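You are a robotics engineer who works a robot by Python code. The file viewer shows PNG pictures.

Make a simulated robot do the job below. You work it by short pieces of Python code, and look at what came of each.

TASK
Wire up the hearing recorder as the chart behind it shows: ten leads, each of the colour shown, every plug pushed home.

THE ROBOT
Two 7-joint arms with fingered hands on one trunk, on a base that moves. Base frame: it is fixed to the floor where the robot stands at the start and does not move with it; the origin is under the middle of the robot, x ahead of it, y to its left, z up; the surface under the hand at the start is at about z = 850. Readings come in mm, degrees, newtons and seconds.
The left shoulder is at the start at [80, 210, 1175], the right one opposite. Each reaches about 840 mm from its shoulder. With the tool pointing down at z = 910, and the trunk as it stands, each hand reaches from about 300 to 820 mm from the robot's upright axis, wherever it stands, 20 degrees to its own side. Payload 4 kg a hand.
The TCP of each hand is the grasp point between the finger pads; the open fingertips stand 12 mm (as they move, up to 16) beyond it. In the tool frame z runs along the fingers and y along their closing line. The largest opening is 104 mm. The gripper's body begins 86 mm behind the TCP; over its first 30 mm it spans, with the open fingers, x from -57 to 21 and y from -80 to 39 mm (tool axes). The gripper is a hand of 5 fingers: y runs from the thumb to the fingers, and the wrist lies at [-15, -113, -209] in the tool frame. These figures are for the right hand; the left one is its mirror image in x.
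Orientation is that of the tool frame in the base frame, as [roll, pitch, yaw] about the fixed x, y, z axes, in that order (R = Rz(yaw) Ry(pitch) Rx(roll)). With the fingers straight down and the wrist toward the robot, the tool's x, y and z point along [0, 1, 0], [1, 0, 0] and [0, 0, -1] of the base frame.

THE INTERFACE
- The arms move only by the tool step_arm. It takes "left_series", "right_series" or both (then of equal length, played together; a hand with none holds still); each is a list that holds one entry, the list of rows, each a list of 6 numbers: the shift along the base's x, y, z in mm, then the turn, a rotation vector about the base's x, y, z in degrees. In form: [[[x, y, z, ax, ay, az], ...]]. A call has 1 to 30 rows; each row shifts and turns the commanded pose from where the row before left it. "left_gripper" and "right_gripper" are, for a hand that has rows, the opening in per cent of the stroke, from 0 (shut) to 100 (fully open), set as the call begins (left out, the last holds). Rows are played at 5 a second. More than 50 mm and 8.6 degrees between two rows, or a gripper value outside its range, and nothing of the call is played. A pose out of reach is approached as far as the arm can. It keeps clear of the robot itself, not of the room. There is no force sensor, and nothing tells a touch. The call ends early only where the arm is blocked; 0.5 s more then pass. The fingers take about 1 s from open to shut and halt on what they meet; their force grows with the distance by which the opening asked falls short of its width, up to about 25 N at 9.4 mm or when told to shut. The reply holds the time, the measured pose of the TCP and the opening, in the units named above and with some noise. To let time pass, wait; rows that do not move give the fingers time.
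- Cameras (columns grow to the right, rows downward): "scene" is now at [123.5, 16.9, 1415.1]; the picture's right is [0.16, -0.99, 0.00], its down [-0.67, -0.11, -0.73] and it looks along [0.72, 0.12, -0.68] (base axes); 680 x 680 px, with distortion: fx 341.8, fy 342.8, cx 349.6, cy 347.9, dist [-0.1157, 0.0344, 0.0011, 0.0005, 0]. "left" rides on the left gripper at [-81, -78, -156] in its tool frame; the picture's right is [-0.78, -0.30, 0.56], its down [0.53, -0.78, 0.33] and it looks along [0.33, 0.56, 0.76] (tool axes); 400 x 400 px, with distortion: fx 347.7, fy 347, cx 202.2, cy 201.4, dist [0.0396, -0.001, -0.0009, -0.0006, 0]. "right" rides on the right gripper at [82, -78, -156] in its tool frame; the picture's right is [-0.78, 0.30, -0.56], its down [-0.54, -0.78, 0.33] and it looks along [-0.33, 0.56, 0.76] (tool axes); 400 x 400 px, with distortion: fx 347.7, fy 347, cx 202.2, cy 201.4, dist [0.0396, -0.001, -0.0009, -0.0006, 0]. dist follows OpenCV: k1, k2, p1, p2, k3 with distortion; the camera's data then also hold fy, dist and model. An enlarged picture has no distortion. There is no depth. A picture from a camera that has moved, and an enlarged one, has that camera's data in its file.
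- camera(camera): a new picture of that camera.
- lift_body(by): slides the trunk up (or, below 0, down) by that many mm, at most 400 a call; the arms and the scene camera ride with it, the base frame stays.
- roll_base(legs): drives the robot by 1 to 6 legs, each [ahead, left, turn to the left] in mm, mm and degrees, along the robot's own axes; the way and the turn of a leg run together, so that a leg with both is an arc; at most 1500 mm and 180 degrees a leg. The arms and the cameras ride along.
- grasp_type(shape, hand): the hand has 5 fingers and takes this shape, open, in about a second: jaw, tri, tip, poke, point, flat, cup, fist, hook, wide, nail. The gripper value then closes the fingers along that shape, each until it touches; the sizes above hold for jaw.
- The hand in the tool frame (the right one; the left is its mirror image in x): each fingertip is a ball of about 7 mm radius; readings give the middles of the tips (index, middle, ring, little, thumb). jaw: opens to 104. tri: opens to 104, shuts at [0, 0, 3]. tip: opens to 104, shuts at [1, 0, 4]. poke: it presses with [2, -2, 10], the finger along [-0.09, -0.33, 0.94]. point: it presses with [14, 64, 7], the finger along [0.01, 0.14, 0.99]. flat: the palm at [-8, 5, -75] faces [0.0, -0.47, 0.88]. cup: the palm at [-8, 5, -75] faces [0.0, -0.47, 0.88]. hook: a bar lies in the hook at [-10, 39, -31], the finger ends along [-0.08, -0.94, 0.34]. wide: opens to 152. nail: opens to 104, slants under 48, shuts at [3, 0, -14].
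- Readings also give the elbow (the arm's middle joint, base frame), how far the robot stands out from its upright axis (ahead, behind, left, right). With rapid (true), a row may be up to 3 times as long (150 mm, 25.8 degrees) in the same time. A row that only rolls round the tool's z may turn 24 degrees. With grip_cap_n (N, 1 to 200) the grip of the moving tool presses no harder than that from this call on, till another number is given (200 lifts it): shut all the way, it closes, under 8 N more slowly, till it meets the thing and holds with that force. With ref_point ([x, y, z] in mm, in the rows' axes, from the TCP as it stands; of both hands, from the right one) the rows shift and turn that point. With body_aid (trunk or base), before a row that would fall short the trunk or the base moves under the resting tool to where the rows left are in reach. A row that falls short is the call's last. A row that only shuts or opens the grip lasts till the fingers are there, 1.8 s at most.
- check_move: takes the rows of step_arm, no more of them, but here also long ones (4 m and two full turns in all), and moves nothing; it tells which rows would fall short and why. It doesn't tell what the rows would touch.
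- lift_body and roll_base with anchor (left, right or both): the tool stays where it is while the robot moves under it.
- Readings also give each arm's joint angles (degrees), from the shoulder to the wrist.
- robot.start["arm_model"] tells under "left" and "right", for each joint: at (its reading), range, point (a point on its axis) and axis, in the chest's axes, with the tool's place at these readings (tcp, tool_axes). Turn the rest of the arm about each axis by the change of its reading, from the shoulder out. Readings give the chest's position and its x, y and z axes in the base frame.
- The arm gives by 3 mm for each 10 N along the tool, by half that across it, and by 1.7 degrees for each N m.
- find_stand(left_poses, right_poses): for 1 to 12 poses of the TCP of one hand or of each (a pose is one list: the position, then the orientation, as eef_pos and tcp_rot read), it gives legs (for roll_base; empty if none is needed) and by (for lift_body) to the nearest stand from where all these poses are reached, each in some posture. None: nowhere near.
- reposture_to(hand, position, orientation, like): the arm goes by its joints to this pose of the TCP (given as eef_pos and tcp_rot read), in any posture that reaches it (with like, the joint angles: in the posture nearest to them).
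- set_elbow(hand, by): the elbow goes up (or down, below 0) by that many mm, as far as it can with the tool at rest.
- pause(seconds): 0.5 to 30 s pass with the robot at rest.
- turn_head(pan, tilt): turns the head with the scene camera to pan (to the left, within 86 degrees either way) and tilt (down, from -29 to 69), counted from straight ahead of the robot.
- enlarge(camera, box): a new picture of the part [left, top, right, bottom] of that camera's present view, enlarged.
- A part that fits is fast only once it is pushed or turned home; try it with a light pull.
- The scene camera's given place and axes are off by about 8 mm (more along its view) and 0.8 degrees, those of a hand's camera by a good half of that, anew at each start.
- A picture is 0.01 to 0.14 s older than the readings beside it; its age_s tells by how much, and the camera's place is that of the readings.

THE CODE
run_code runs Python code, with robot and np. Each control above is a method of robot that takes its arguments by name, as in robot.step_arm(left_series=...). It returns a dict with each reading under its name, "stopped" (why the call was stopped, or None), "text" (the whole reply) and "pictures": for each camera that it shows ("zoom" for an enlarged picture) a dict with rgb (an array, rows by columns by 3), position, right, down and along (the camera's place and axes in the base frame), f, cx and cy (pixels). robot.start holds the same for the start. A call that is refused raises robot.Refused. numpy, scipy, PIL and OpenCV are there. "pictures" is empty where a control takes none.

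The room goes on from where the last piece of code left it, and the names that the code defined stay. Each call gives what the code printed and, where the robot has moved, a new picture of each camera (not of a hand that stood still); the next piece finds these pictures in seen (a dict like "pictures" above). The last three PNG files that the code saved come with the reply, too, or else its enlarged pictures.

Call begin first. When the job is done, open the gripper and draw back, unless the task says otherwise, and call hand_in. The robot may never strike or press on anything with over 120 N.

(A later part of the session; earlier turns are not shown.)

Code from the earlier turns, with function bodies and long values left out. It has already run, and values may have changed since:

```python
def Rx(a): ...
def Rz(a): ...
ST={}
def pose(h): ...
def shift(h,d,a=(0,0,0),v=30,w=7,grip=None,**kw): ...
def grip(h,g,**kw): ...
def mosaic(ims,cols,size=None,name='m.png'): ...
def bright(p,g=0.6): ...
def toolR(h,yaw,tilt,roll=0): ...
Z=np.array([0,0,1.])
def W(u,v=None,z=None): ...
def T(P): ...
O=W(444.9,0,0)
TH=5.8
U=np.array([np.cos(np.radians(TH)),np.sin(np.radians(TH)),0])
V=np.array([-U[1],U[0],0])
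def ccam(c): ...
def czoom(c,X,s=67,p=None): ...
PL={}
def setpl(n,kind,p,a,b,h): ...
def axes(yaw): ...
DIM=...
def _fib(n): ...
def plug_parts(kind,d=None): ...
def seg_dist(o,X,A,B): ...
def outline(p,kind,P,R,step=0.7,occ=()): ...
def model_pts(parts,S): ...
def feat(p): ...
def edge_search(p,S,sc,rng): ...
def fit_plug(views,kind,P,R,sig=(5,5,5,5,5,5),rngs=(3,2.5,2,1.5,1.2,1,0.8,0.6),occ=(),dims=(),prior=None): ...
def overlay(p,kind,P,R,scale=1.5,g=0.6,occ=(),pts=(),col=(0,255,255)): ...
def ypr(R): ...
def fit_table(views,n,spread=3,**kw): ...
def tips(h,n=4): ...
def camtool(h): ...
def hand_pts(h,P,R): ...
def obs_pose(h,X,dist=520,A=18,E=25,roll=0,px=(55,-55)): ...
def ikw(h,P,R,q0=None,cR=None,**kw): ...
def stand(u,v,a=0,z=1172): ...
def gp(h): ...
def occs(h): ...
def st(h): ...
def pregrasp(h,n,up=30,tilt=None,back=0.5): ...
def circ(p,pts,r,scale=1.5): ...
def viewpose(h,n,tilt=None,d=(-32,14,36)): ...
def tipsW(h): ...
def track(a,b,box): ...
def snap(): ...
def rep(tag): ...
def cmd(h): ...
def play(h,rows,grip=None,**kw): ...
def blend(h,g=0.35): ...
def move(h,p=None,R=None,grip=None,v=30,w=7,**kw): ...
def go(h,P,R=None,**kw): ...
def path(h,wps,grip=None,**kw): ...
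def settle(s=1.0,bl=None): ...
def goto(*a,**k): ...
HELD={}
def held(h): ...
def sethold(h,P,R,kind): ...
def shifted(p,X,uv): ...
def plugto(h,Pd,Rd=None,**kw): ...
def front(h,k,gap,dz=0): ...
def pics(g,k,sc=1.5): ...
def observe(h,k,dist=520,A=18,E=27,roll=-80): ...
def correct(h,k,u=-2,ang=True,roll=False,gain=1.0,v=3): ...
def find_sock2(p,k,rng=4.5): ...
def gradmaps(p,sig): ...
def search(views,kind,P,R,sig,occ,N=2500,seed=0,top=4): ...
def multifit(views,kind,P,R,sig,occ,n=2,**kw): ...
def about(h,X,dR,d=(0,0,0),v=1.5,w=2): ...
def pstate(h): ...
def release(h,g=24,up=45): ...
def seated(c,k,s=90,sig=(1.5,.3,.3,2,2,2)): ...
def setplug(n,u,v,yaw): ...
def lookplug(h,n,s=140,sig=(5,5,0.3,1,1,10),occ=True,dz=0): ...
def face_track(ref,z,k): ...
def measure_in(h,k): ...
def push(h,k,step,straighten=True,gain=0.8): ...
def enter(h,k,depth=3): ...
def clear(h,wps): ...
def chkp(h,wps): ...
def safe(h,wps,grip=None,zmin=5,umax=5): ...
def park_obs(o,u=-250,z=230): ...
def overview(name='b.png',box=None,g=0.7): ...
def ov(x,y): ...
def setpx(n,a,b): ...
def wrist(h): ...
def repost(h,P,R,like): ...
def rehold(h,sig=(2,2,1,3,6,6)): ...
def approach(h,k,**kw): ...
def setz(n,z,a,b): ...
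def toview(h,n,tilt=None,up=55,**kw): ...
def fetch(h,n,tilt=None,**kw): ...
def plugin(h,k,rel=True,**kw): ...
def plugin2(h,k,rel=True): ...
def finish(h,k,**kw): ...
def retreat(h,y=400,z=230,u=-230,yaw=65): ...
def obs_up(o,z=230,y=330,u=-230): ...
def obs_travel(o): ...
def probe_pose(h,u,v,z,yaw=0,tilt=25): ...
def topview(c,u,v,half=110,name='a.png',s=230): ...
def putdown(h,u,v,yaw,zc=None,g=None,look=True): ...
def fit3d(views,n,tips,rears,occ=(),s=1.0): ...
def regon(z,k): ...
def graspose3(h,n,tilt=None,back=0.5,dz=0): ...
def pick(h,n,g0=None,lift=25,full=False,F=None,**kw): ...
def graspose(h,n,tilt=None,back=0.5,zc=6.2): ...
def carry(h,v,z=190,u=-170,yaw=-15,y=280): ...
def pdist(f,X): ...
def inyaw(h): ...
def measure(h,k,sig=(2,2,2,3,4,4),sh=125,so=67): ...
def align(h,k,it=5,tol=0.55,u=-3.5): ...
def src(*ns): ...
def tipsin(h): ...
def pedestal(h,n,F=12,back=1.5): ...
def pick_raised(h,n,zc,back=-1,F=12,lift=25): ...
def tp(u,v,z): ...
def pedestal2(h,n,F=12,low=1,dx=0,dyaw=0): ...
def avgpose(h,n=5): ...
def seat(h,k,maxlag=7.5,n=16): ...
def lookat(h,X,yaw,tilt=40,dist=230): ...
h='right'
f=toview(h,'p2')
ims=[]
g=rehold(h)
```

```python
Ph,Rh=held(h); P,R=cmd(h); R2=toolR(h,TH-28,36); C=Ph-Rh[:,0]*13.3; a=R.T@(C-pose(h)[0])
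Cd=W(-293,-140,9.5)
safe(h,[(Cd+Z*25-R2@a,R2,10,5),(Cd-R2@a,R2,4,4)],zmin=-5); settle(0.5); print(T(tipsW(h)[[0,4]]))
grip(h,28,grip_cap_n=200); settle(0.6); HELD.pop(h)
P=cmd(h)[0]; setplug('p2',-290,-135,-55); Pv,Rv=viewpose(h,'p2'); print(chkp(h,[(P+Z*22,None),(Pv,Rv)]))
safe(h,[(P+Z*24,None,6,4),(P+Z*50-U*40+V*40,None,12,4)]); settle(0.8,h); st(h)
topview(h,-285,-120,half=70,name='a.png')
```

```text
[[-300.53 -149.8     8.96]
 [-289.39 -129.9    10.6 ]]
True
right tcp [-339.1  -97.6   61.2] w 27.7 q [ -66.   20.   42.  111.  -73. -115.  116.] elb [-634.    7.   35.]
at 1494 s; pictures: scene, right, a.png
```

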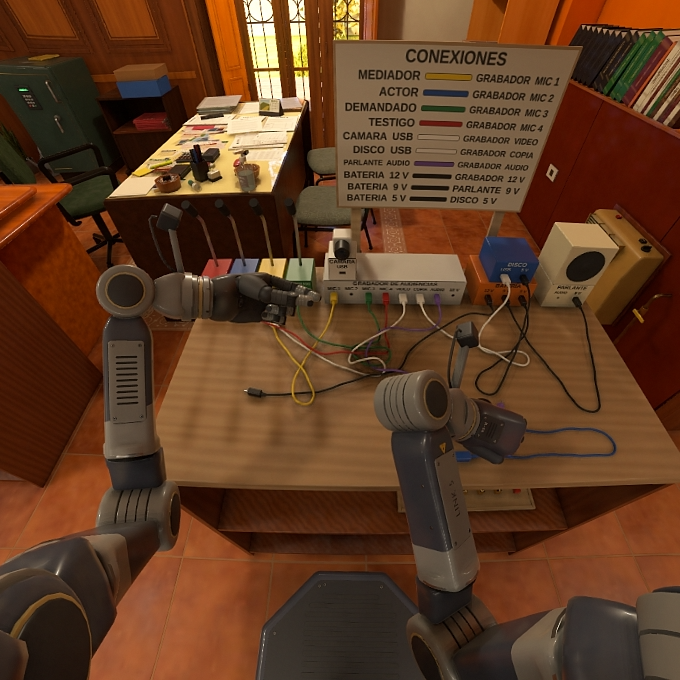

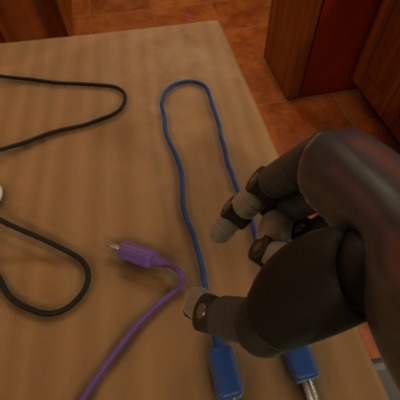

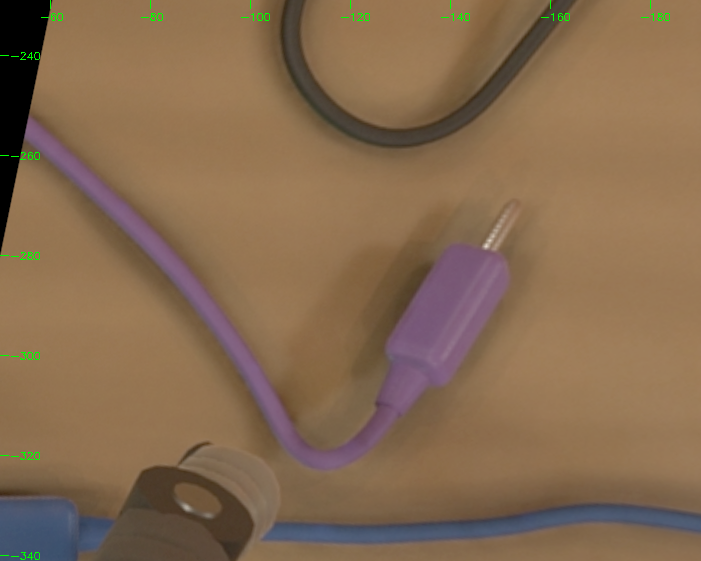

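```python
setplug('p2',-291,-139,-31)
safe(h,[(W(-280,-200,130),toolR(h,TH-15,40),20,6)]); st(h); goto(-738,260); st(h)
f=toview(h,'p2',up=40); print(ST['right_joint angles']); mosaic([f['im']],1,name='a.png')
```

```text
right tcp [-279.6 -200.3  129.2] w 27.7 q [-48.  32.  51. 119. -65. -90.  82.] elb [-571.   41.   58.]
base [-742.02  260.14   -0.3 ]
right tcp [-282.6  -69.8  129.1] w 27.7 q [-48.  32.  51. 119. -66. -90.  82.] elb [-573.  171.   59.]
right tcp [-313.7 -108.7   44.8] w 25.0 q [-52.  20.  58. 108. -69. -93. 110.] elb [-619.  137.   38.]
p2 C [-291.  -140.3    5.7] ypr [-31.2  -0.1  -0.1] q [0.54] [148] moved [-0.  -1.3 -0. ]
[-51.9, 20.3, 57.6, 107.9, -69.4, -92.9, 110.5]
at 1501 s; pictures: scene, right, left, a.png
```

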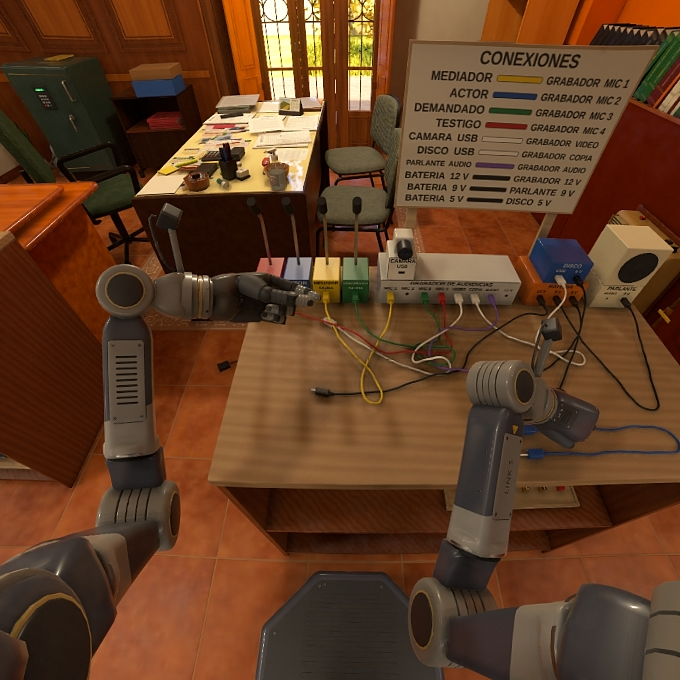

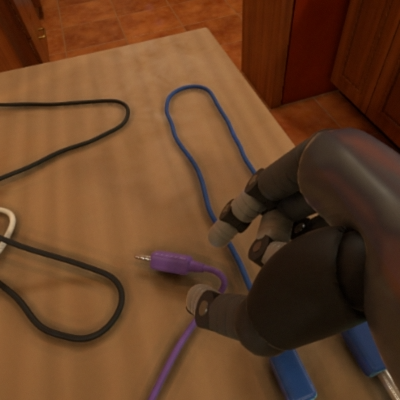

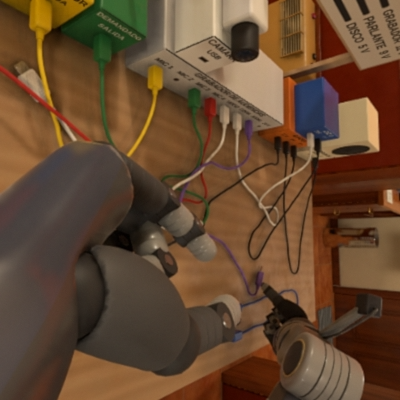

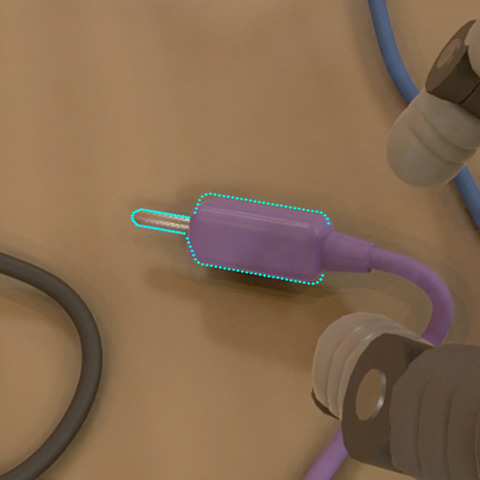

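```python
setplug('p2',-291,-140.3,-31.2)
P,R=graspose(h,'p2',zc=12.5); n=Rz(TH-31.2)[:,1]
safe(h,[(P+Z*20,R,12,5),(P,R,5,4),(P+n*16,R,2.5,4),(P+n*10,R,3,4),(P+n*6+Z*22,R,8,4)],grip=32,zmin=-5)
setplug('p2',-287,-134,-31); Pv,Rv=viewpose(h,'p2'); path(h,[(Pv,Rv,12,5)]); settle(0.8,h)
f=lookplug(h,'p2',sig=(8,8,.3,1,1,16)); mosaic([f['im']],1,name='a.png')
```

```text
p2 C [-289.9 -139.2    5.7] ypr [-25.5  -0.   -0. ] q [0.56] [151] moved [-2.9 -5.2 -0. ]
at 1507 s; pictures: scene, right, a.png
```

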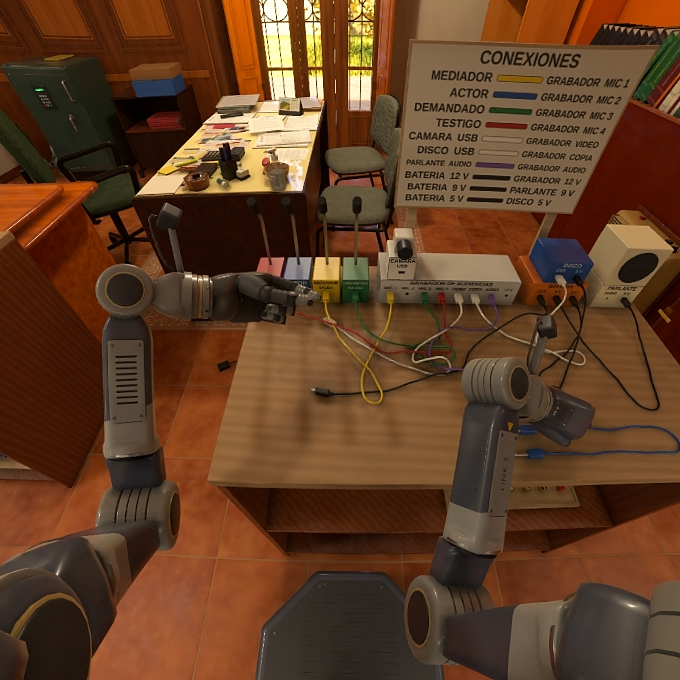

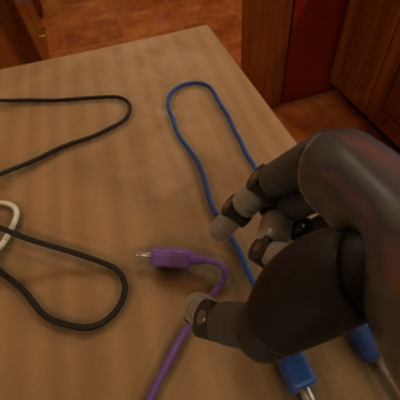

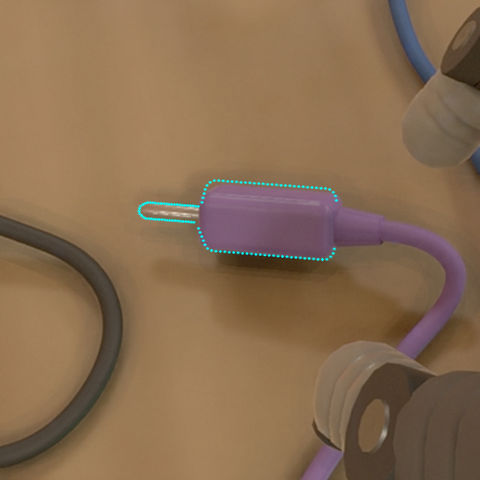

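```python
z=f['view']; best=None
for ro in (-40,-25):
    R0=Rz(TH-25.5)@Rx(ro); C=W(-290,-139.2,7)
    g=multifit([z],'mini',C+R0[:,0]*13.35,R0,(3,3,0.7,8,3,5),occs(h)); print(ro,ypr(g['R']).round(1),g['q'],T(g['P']-g['R'][:,0]*13.35).round(1))
    if best is None or g['sc']>best['sc']: best=g
g=best; g['C']=g['P']-g['R'][:,0]*13.35; PL['p2'].update(P=g['C'],yaw=ypr(g['R'])[0]+TH,fit=g)
im=pick(h,'p2',zc=6.5,F=9,g0=26,lift=20); mosaic([im],1,name='a.png')
```

```text
-40 [-26.1  -0.2 -45.7] [0.86] [-289.9 -138.5    6.5]
-25 [-25.8   0.7 -11.6] [0.74] [-290.1 -138.1    6.7]
picked: z lag 2.4 w 1.9 ypr [-21.6  -2.3 -45.4] q [0.61] tips in plug [[-14.3, -14.8, -3.6], [-14.8, -4.9, 5.9]] tool [2.4, 5.3, 4.6] [0.6, -8.2, 2.9]
at 1514 s; pictures: scene, right, a.png
```

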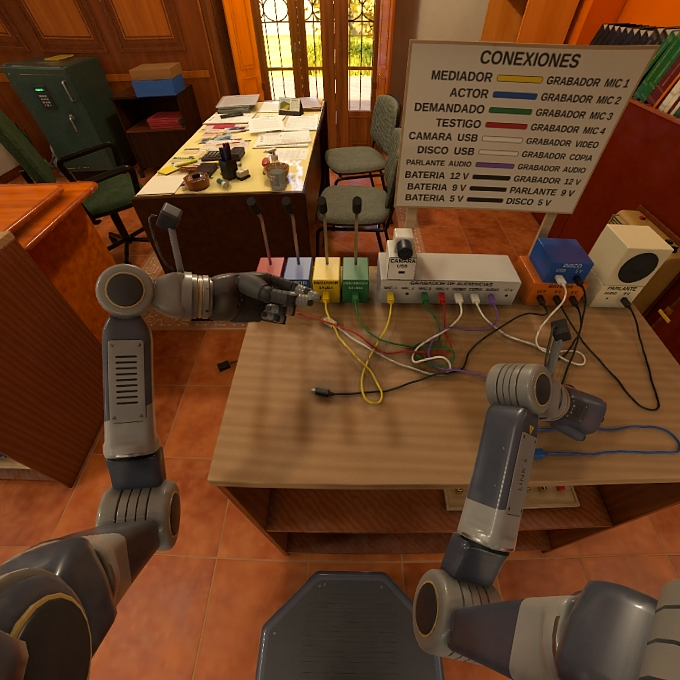

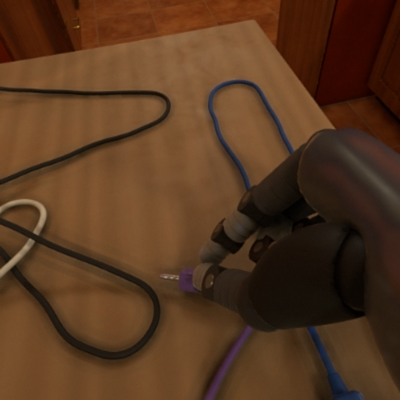

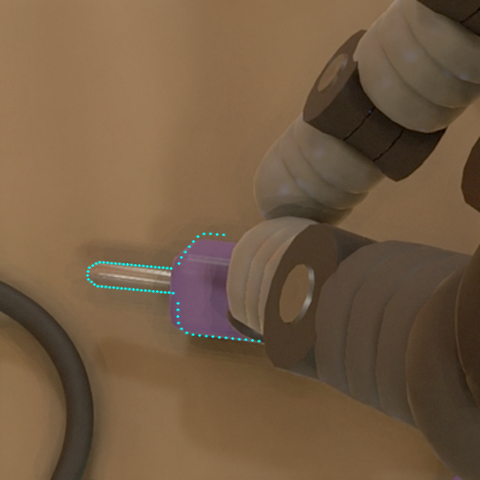

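```python
HELD.pop(h,None); grip(h,25,grip_cap_n=200); Pv,Rv=viewpose(h,'p2'); path(h,[(Pv,Rv,10,5)]); settle(0.8,h); st(h)
z=czoom(h,W(-290,-139,6),150); best=None
for ro in (-45,-25,0,20):
    R0=Rz(TH-25.5)@Rx(ro); C=W(-290,-139.2,6.5)
    g=multifit([z],'mini',C+R0[:,0]*13.35,R0,(4,4,0.7,8,3,8),occs(h)); print(ro,ypr(g['R']).round(1),g['q'],T(g['P']-g['R'][:,0]*13.35).round(1))
    if best is None or g['sc']>best['sc']: best=g
g=best; mosaic([overlay(z,'mini',g['P'],g['R']),bright(czoom('left',W(-290,-139,6),40))],2,size=600,name='a.png')
```

```text
right tcp [-315.4 -108.9   43.8] w 25.8 q [-54.  17.  60. 111. -65. -91. 107.] elb [-632.  129.   32.]
-45 [-23.4  -0.7 -47.2] [0.81] [-283.6 -140.9    5.5]
-25 [-23.3  -0.   -7.8] [0.69] [-283.7 -140.5    6. ]
0 [-23.    0.5  -6.9] [0.69] [-283.8 -140.1    6.5]
20 [-23.2  -0.4  42.8] [0.81] [-283.8 -140.     7. ]
at 1517 s; pictures: scene, right, a.png
```

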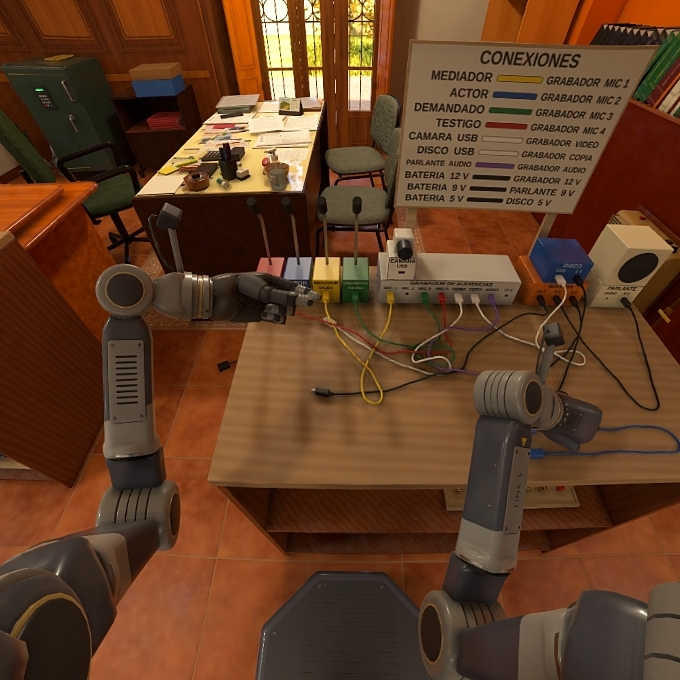

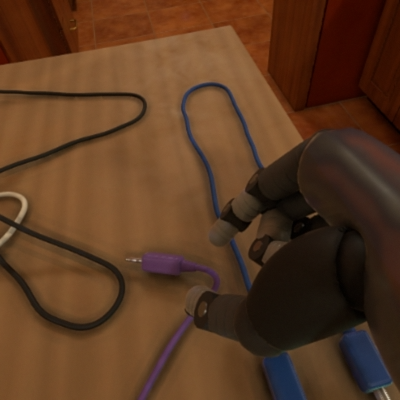

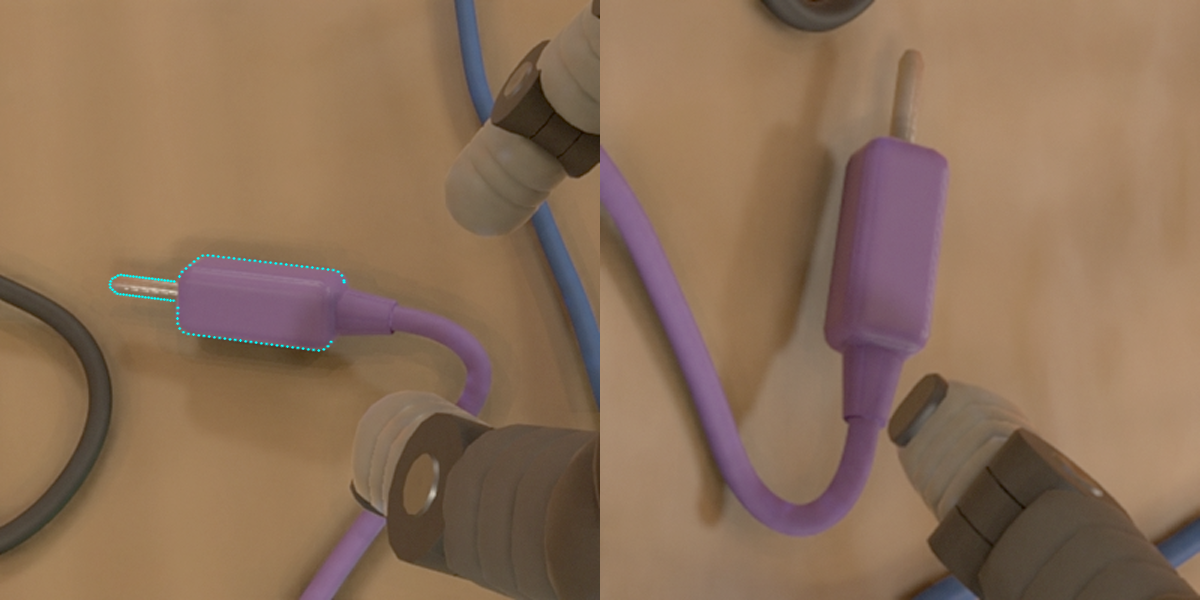

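```python
Cc=g['P']-g['R'][:,0]*13.35; Cc[2]=O[2]+7; yaw=ypr(g['R'])[0]; ax=Rz(TH+yaw)[:,0]
R=toolR(h,TH+yaw,40,-1); G=Cc-ax*20; G[2]=O[2]+5.5; P=G-R@gp(h)
safe(h,[(P+Z*25,R,10,5),(P+Z*5,R,5,4),(P,R,2,4)],grip=15,zmin=-5); settle(0.7); za=czoom(h,Cc-ax*10,130); print(T(tipsW(h)[[0,4]]).round(1))
grip(h,0,grip_cap_n=9); settle(0.8); zb=czoom(h,Cc-ax*10,130); print(ST[h+'_gripper_width'],ST[h+'_fingertips'][0],ST[h+'_fingertips'][4])
shift(h,Z*14,v=4); settle(0.6); zc_=czoom(h,Cc-ax*10+Z*14,130); print(ST[h+'_gripper_width'])
mosaic([bright(za),bright(zb),bright(zc_)],3,size=480,name='a.png')
```

```text
[[-305.5 -145.8    5.4]
 [-296.1 -118.     5.6]]
0.0 [1.1, 5.8, 4.8] [0.2, -10.3, 4.2]
0.0
at 1524 s; pictures: scene, right, a.png
```

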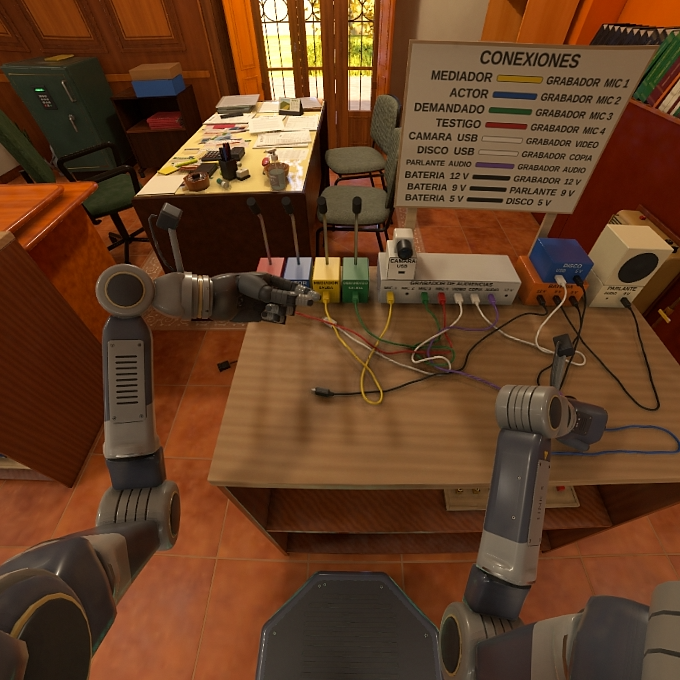

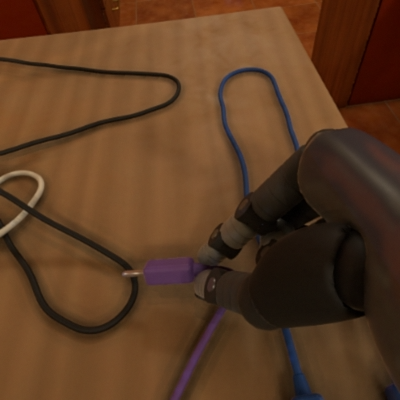

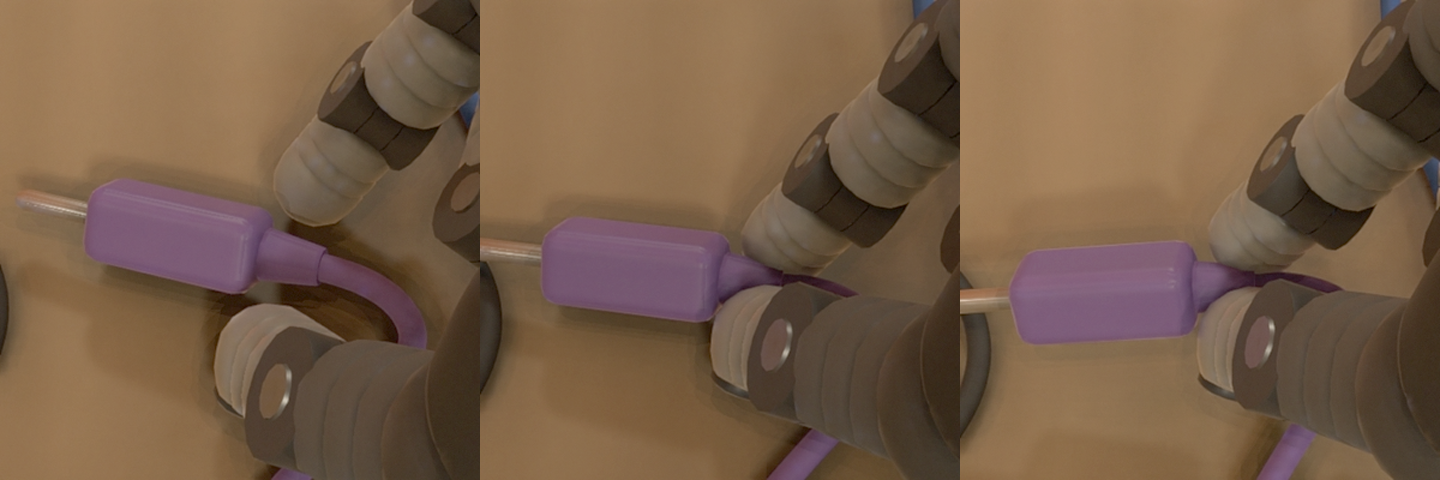

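```python
safe(h,[(W(-295,-150,35),toolR(h,TH-50,40),8,4)]); settle(0.5,h); st(h); za=ccam(h)
goto(-740,150); st(h); zb=ccam(h); overview('b.png'); mosaic([bright(za),bright(zb)],2,size=480,name='a.png')
```

```text
right tcp [-292.8 -149.8   36.5] w 0.0 q [-39.  34.  58.  93. -80. -90. 118.] elb [-546.  165.   67.]
base [-737.58  152.44   -0.2 ]
right tcp [-292.7 -260.6   37.3] w 0.0 q [-39.  34.  58.  94. -80. -90. 118.] elb [-541.   58.   70.]
at 1529 s; pictures: scene, right, left, b.png, a.png
```

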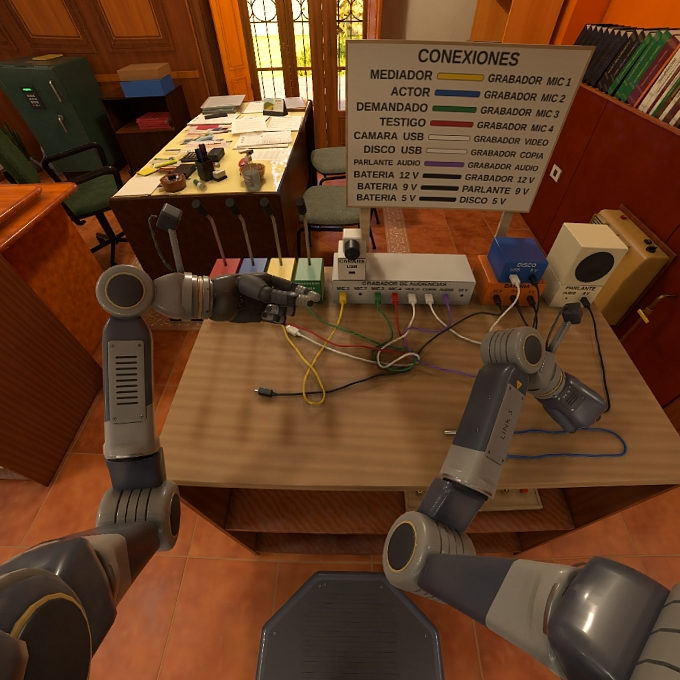

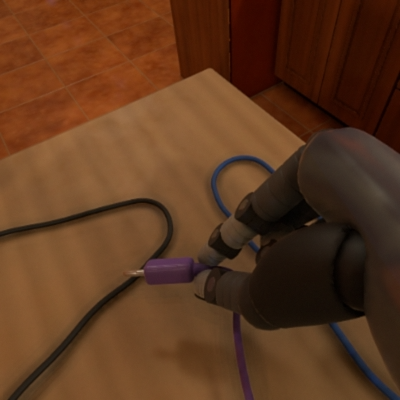

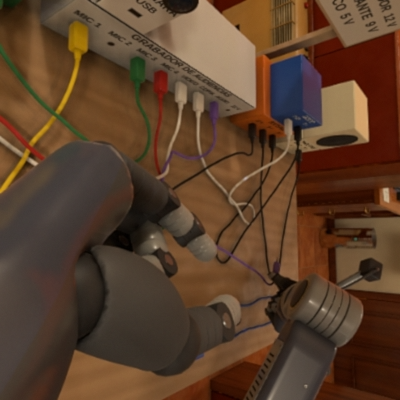

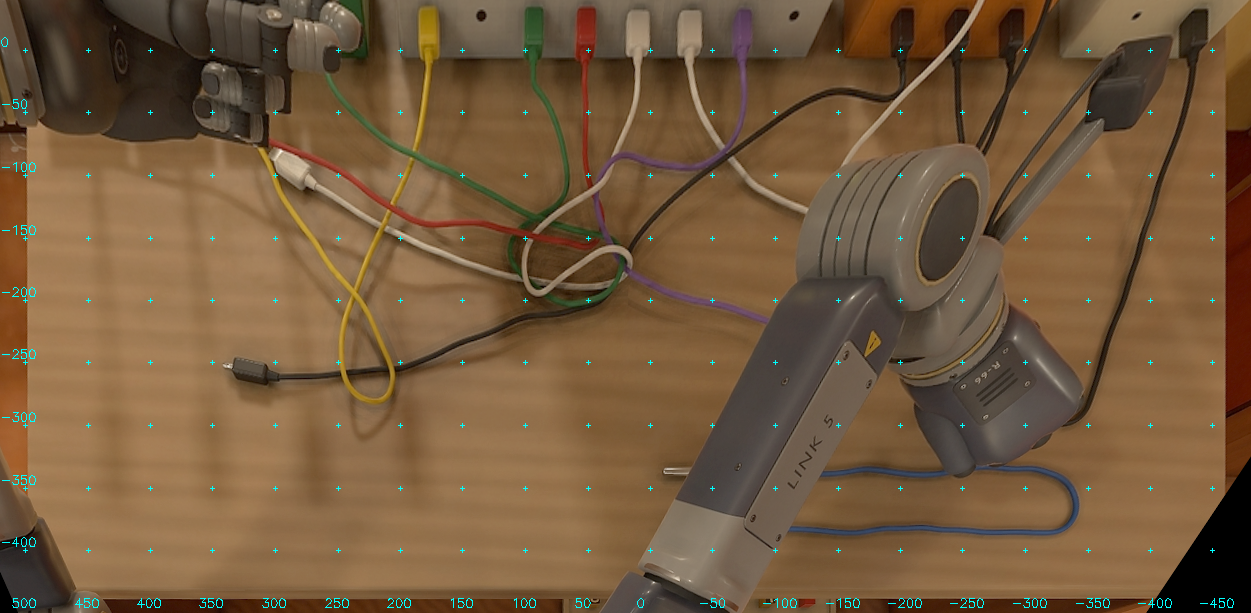

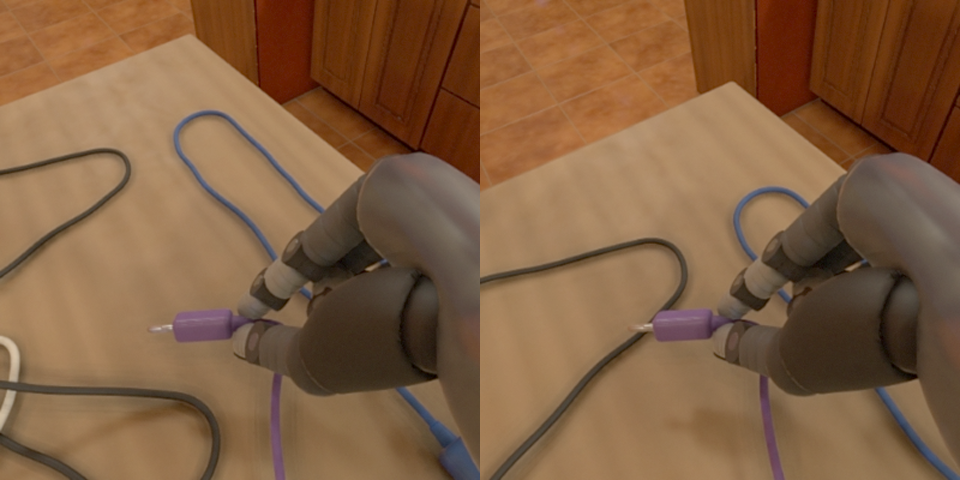

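```python
goto(-740,80); za=ccam(h); goto(-740,20); st(h); zb=ccam(h); overview('b.png'); mosaic([bright(za),bright(zb),bright(ccam('left'))],3,size=480,name='a.png')
```

```text
base [-744.69   80.49   -0.1 ]
base [-736.2    16.61   -0.3 ]
right tcp [-290.7 -394.6   36. ] w 0.0 q [-39.  34.  58.  94. -80. -90. 118.] elb [-543.  -78.   65.]
at 1534 s; pictures: scene, right, left, b.png, a.png
```

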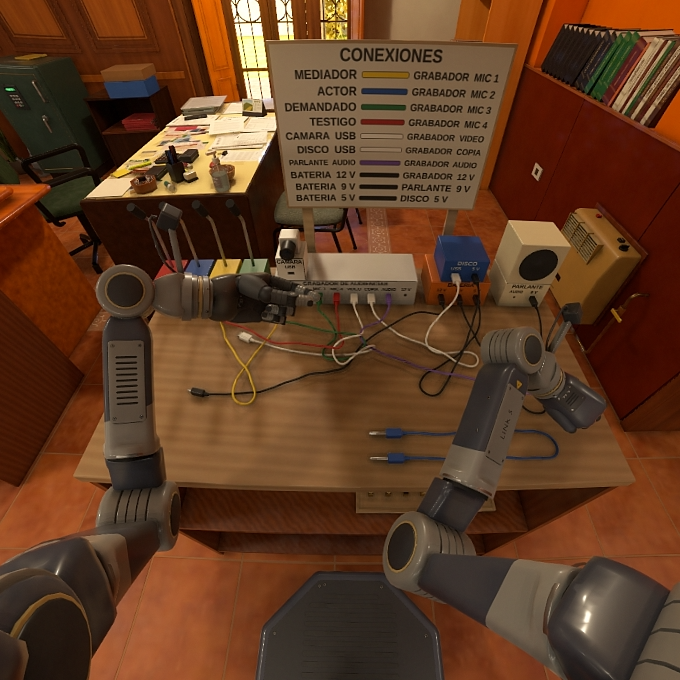

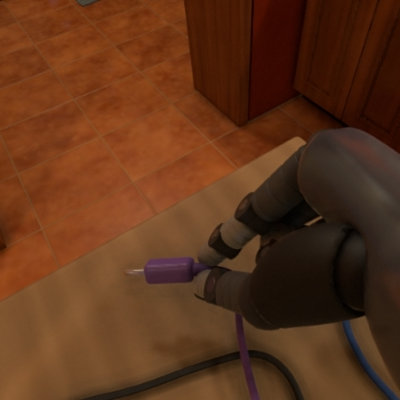

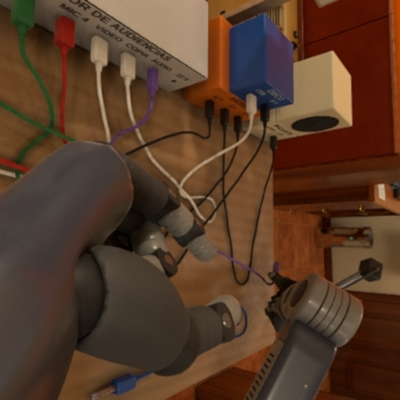

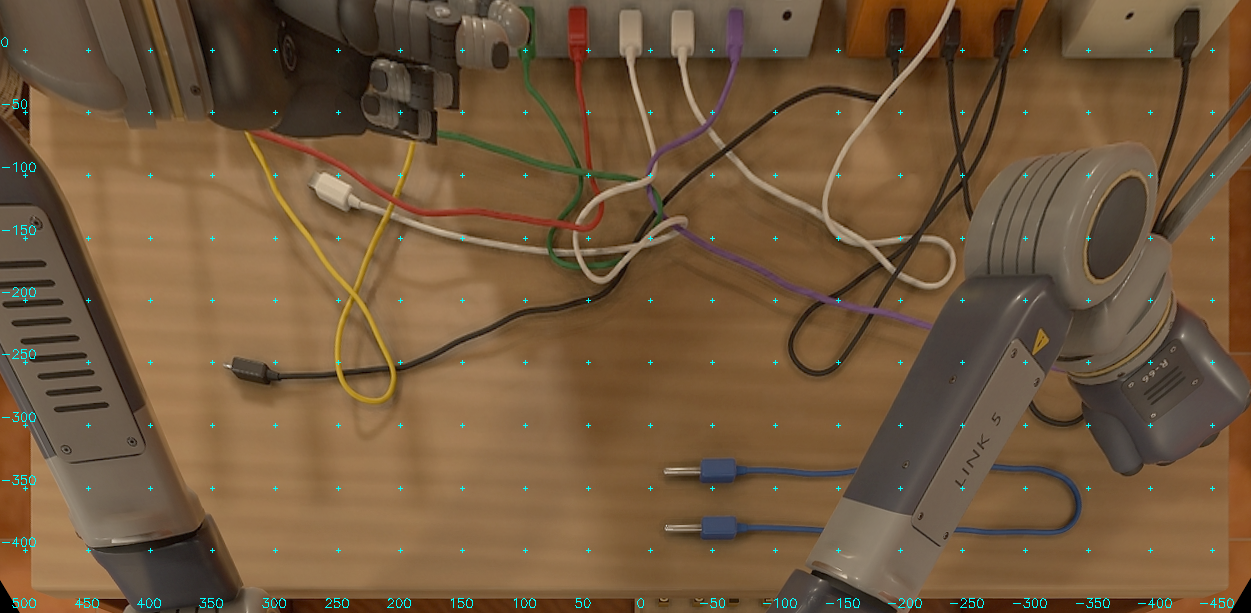

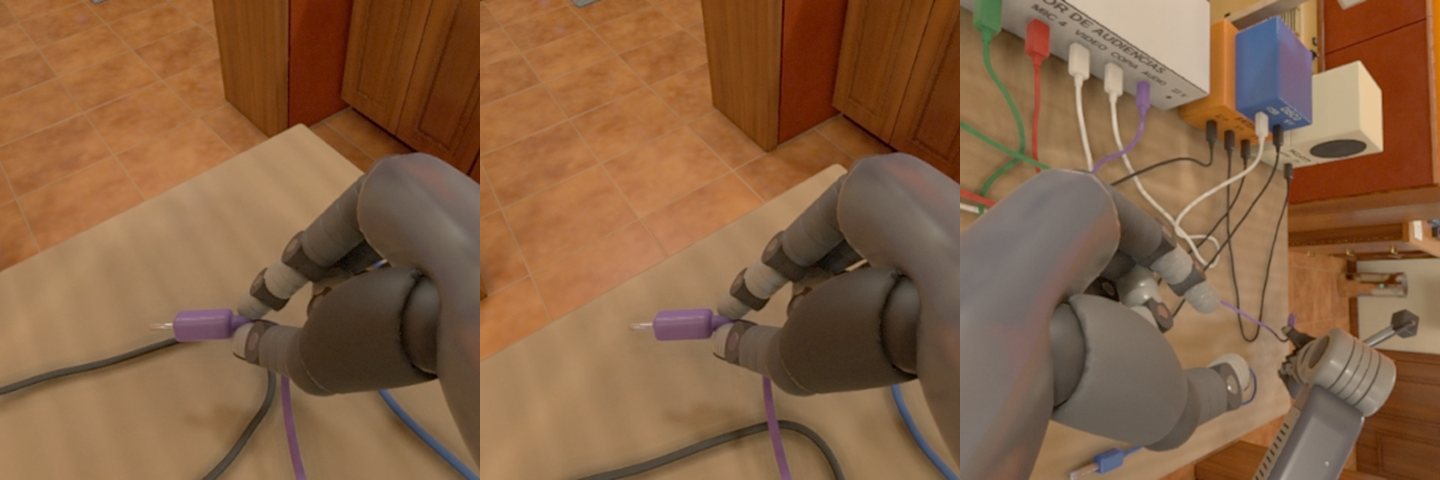

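```python
G=W(-288,-385,30)
def at(G,yaw,roll,tilt=40): R=toolR(h,TH+yaw,tilt,roll); return G-R@gp(h),R
wp=[at(G,-45,30)+(10,6),at(G,-45,60)+(10,6)]
print(chkp(h,wp),clear(h,wp))
wp=[at(G,-45,25)+(10,6),at(G,-45,50)+(10,6)]
print(chkp(h,wp),clear(h,wp))
```

```text
True (1, -223)
True (6, -223)
at 1534 s; pictures: scene
```

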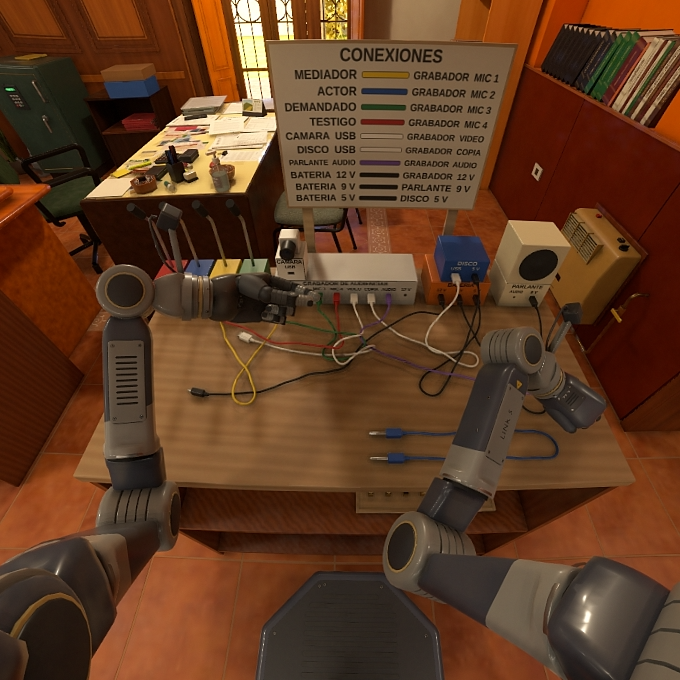

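```python
G=W(-288,-385,42); G2=W(-288,-385,9.5)
wp=[at(G,-45,25)+(10,6),at(G,-45,60)+(10,6),at(G,-45,60)+(10,6),at(G,-45,18)+(10,6),at(G2+Z*6,-45,15)+(6,5),at(G2,-45,15)+(2,5)]
print(clear(h,wp)); safe(h,wp,zmin=-4); settle(0.5); za=ccam(h)
grip(h,24,grip_cap_n=200); settle(0.6)
setplug('p2',-272,-396,-33); P=cmd(h)[0]; Pv,Rv=viewpose(h,'p2'); safe(h,[(P+Z*22,None,6,4),(Pv,Rv,12,5)],zmin=-4); settle(0.8,h); st(h)
f=lookplug(h,'p2',sig=(8,8,.3,1,1,16)); mosaic([bright(za),f['im']],2,size=480,name='a.png')
```

```text
(2, -223)
right tcp [-294.1 -366.8   44.4] w 24.4 q [-48.  26.  58. 103. -73. -89. 110.] elb [-586.  -90.   50.]
p2 C [-260.5 -380.4    5.7] ypr [-30.3   0.   -0.1] q [0.61] [150] moved [11.5 15.6 -0. ]
at 1545 s; pictures: scene, right, a.png
```

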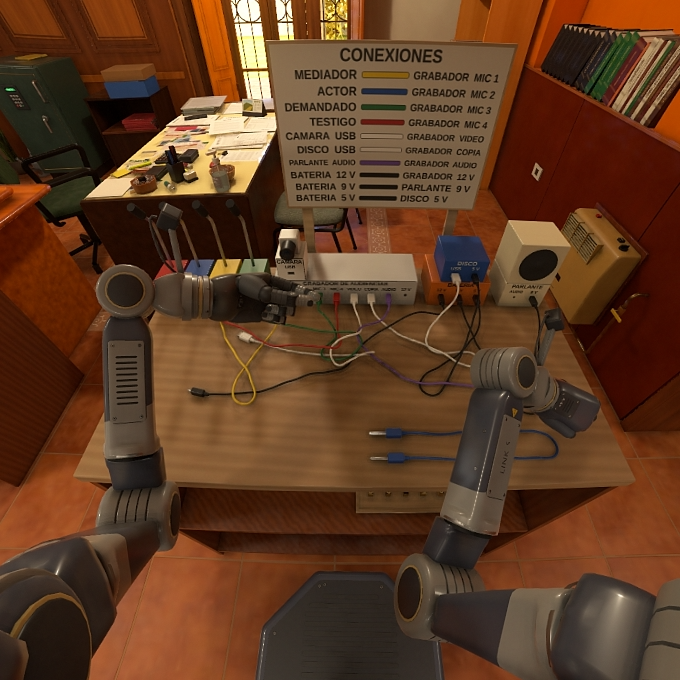

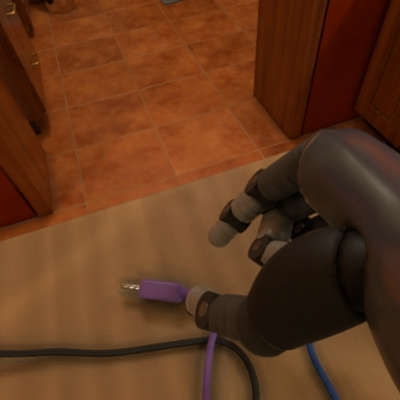

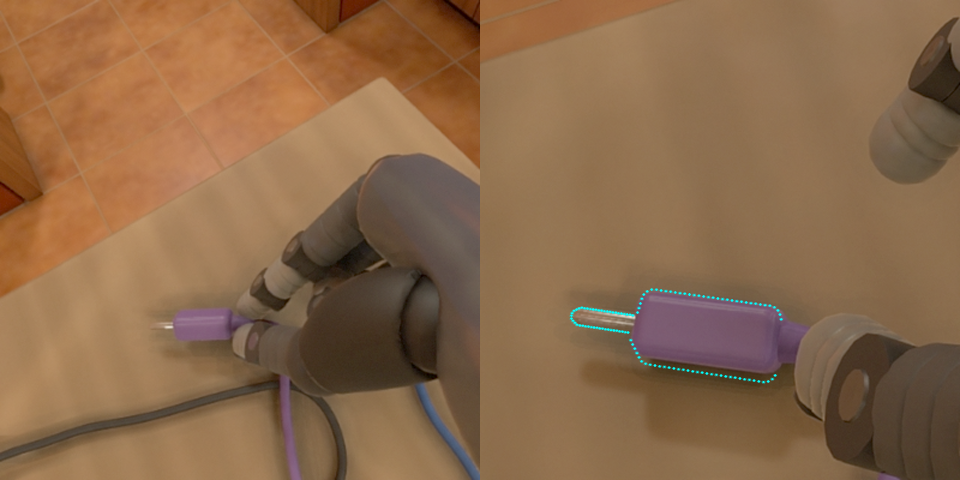

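```python
setplug('p2',-260.5,-380.4,-30.3); Pv,Rv=viewpose(h,'p2'); safe(h,[(Pv-Rz(TH-30)[:,0]*12,Rv,12,5)],grip=15,zmin=-4); settle(0.8,h)
def fitroll(z,C,yaw,kind='mini',ros=(-45,-25,0,20)):
    best=None
    for ro in ros:
        R0=Rz(TH+yaw)@Rx(ro); g=multifit([z],kind,C+R0[:,0]*DIM[kind]['L']/2,R0,(4,4,0.7,8,3,8),occs(h)); g['C']=g['P']-g['R'][:,0]*DIM[kind]['L']/2; print(ro,ypr(g['R']).round(1),g['q'],T(g['C']).round(1))
        if best is None or g['sc']>best['sc']: best=g
    return best
z=czoom(h,W(-266,-377,6),170); g=fitroll(z,W(-260.5,-380.4,6.8),-30.3)
mosaic([overlay(z,'mini',g['P'],g['R'])],1,name='a.png')
```

```text
-45 [-30.5   0.6 -35.8] [0.7] [-261.2 -379.6    6.4]
-25 [-28.7   0.9 -18.3] [0.84] [-261.1 -379.3    6.5]
0 [-28.7   0.9 -17.7] [0.83] [-261.1 -379.2    6.7]
20 [-27.8   1.9  52.3] [0.7] [-261.3 -379.2    6.8]
at 1546 s; pictures: scene, right, a.png
```

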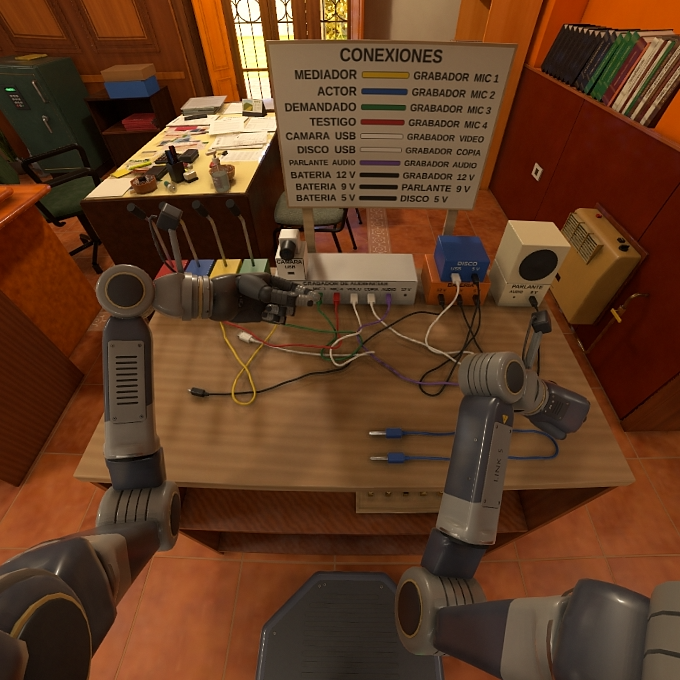

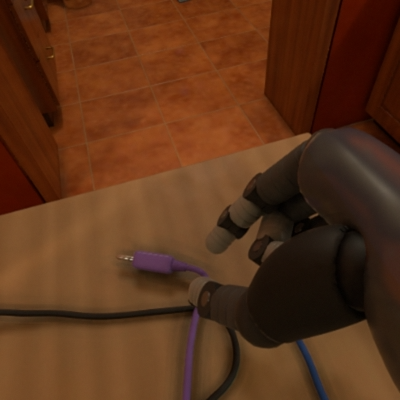

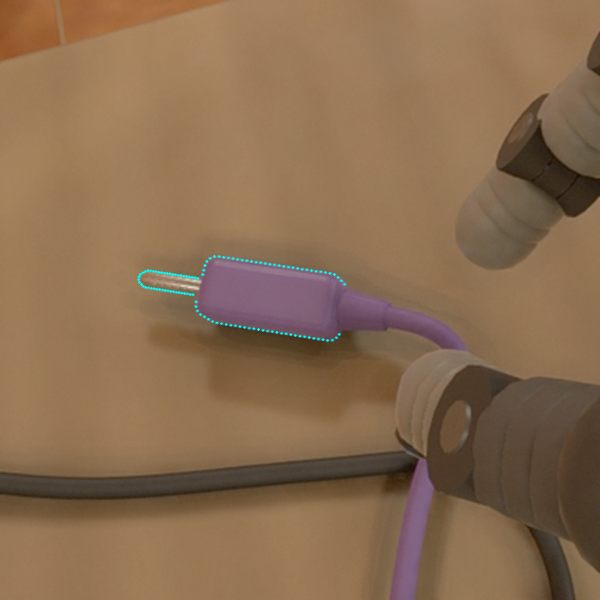

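```python
yaw=ypr(g['R'])[0]; ax=Rz(TH+yaw)[:,0]; Cc=g['C'].copy(); Cc[2]=O[2]+6.3
R=toolR(h,TH+yaw,40,-7); P=Cc-ax*0.8-R@gp(h)
safe(h,[(P+Z*25,R,10,5),(P+Z*5,R,5,4),(P,R,2,4)],grip=23,zmin=-6); settle(0.7); za=czoom(h,Cc,130); print(T(tipsW(h)[[0,4]]).round(1))
grip(h,0,grip_cap_n=6); settle(0.9); zb=czoom(h,Cc,130); print(ST[h+'_gripper_width'],ST[h+'_fingertips'][0],ST[h+'_fingertips'][4])
mosaic([bright(za),bright(zb)],2,size=520,name='a.png')
```

```text
[[-271.3 -395.8    9. ]
 [-252.6 -363.4    6.7]]
9.6 [1.3, 10.0, 4.4] [0.6, -14.3, 3.1]
at 1552 s; pictures: scene, right, a.png
```

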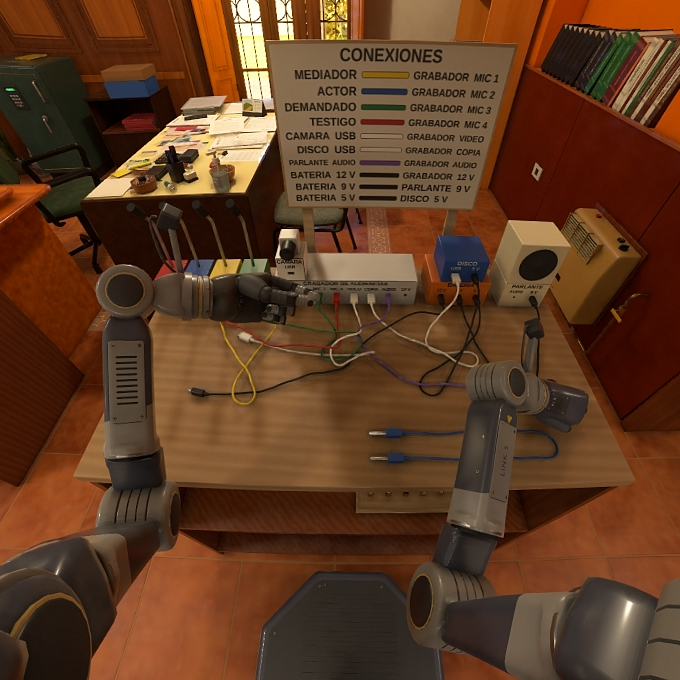

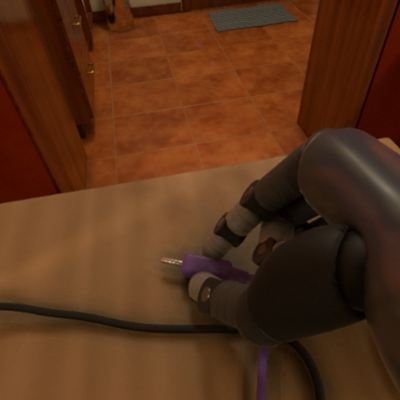

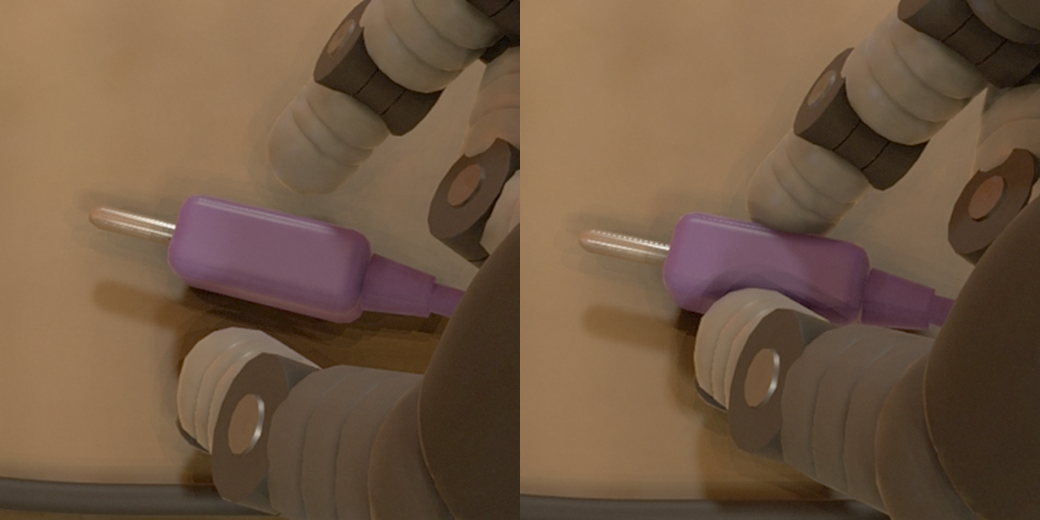

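```python
grip(h,0,grip_cap_n=10); settle(0.8); sethold(h,g['P'],g['R'],'mini'); HELD[h]['name']='p2'
shift(h,Z*22,v=5); settle(0.8,h); g2=rehold(h,sig=(2,2,1.5,10,6,6)); print(ypr(g2['R']).round(1),tipsin(h).tolist(),ST[h+'_fingertips'][0],ST[h+'_fingertips'][4])
mosaic([g2['im'],bright(czoom('left',held(h)[0],30))],2,size=520,name='a.png')
```

```text
rehold q [0.96] turned [ 2.2 -1.1  1.2] shift [-1.2  1.5  0.1] w 7.6
[-27.2   1.6 -16.2] [[-12.0, -10.4, 0.0], [-12.6, 11.8, 3.7]] [1.4, 8.2, 4.0] [0.6, -14.3, 3.1]
at 1555 s; pictures: scene, right, a.png
```

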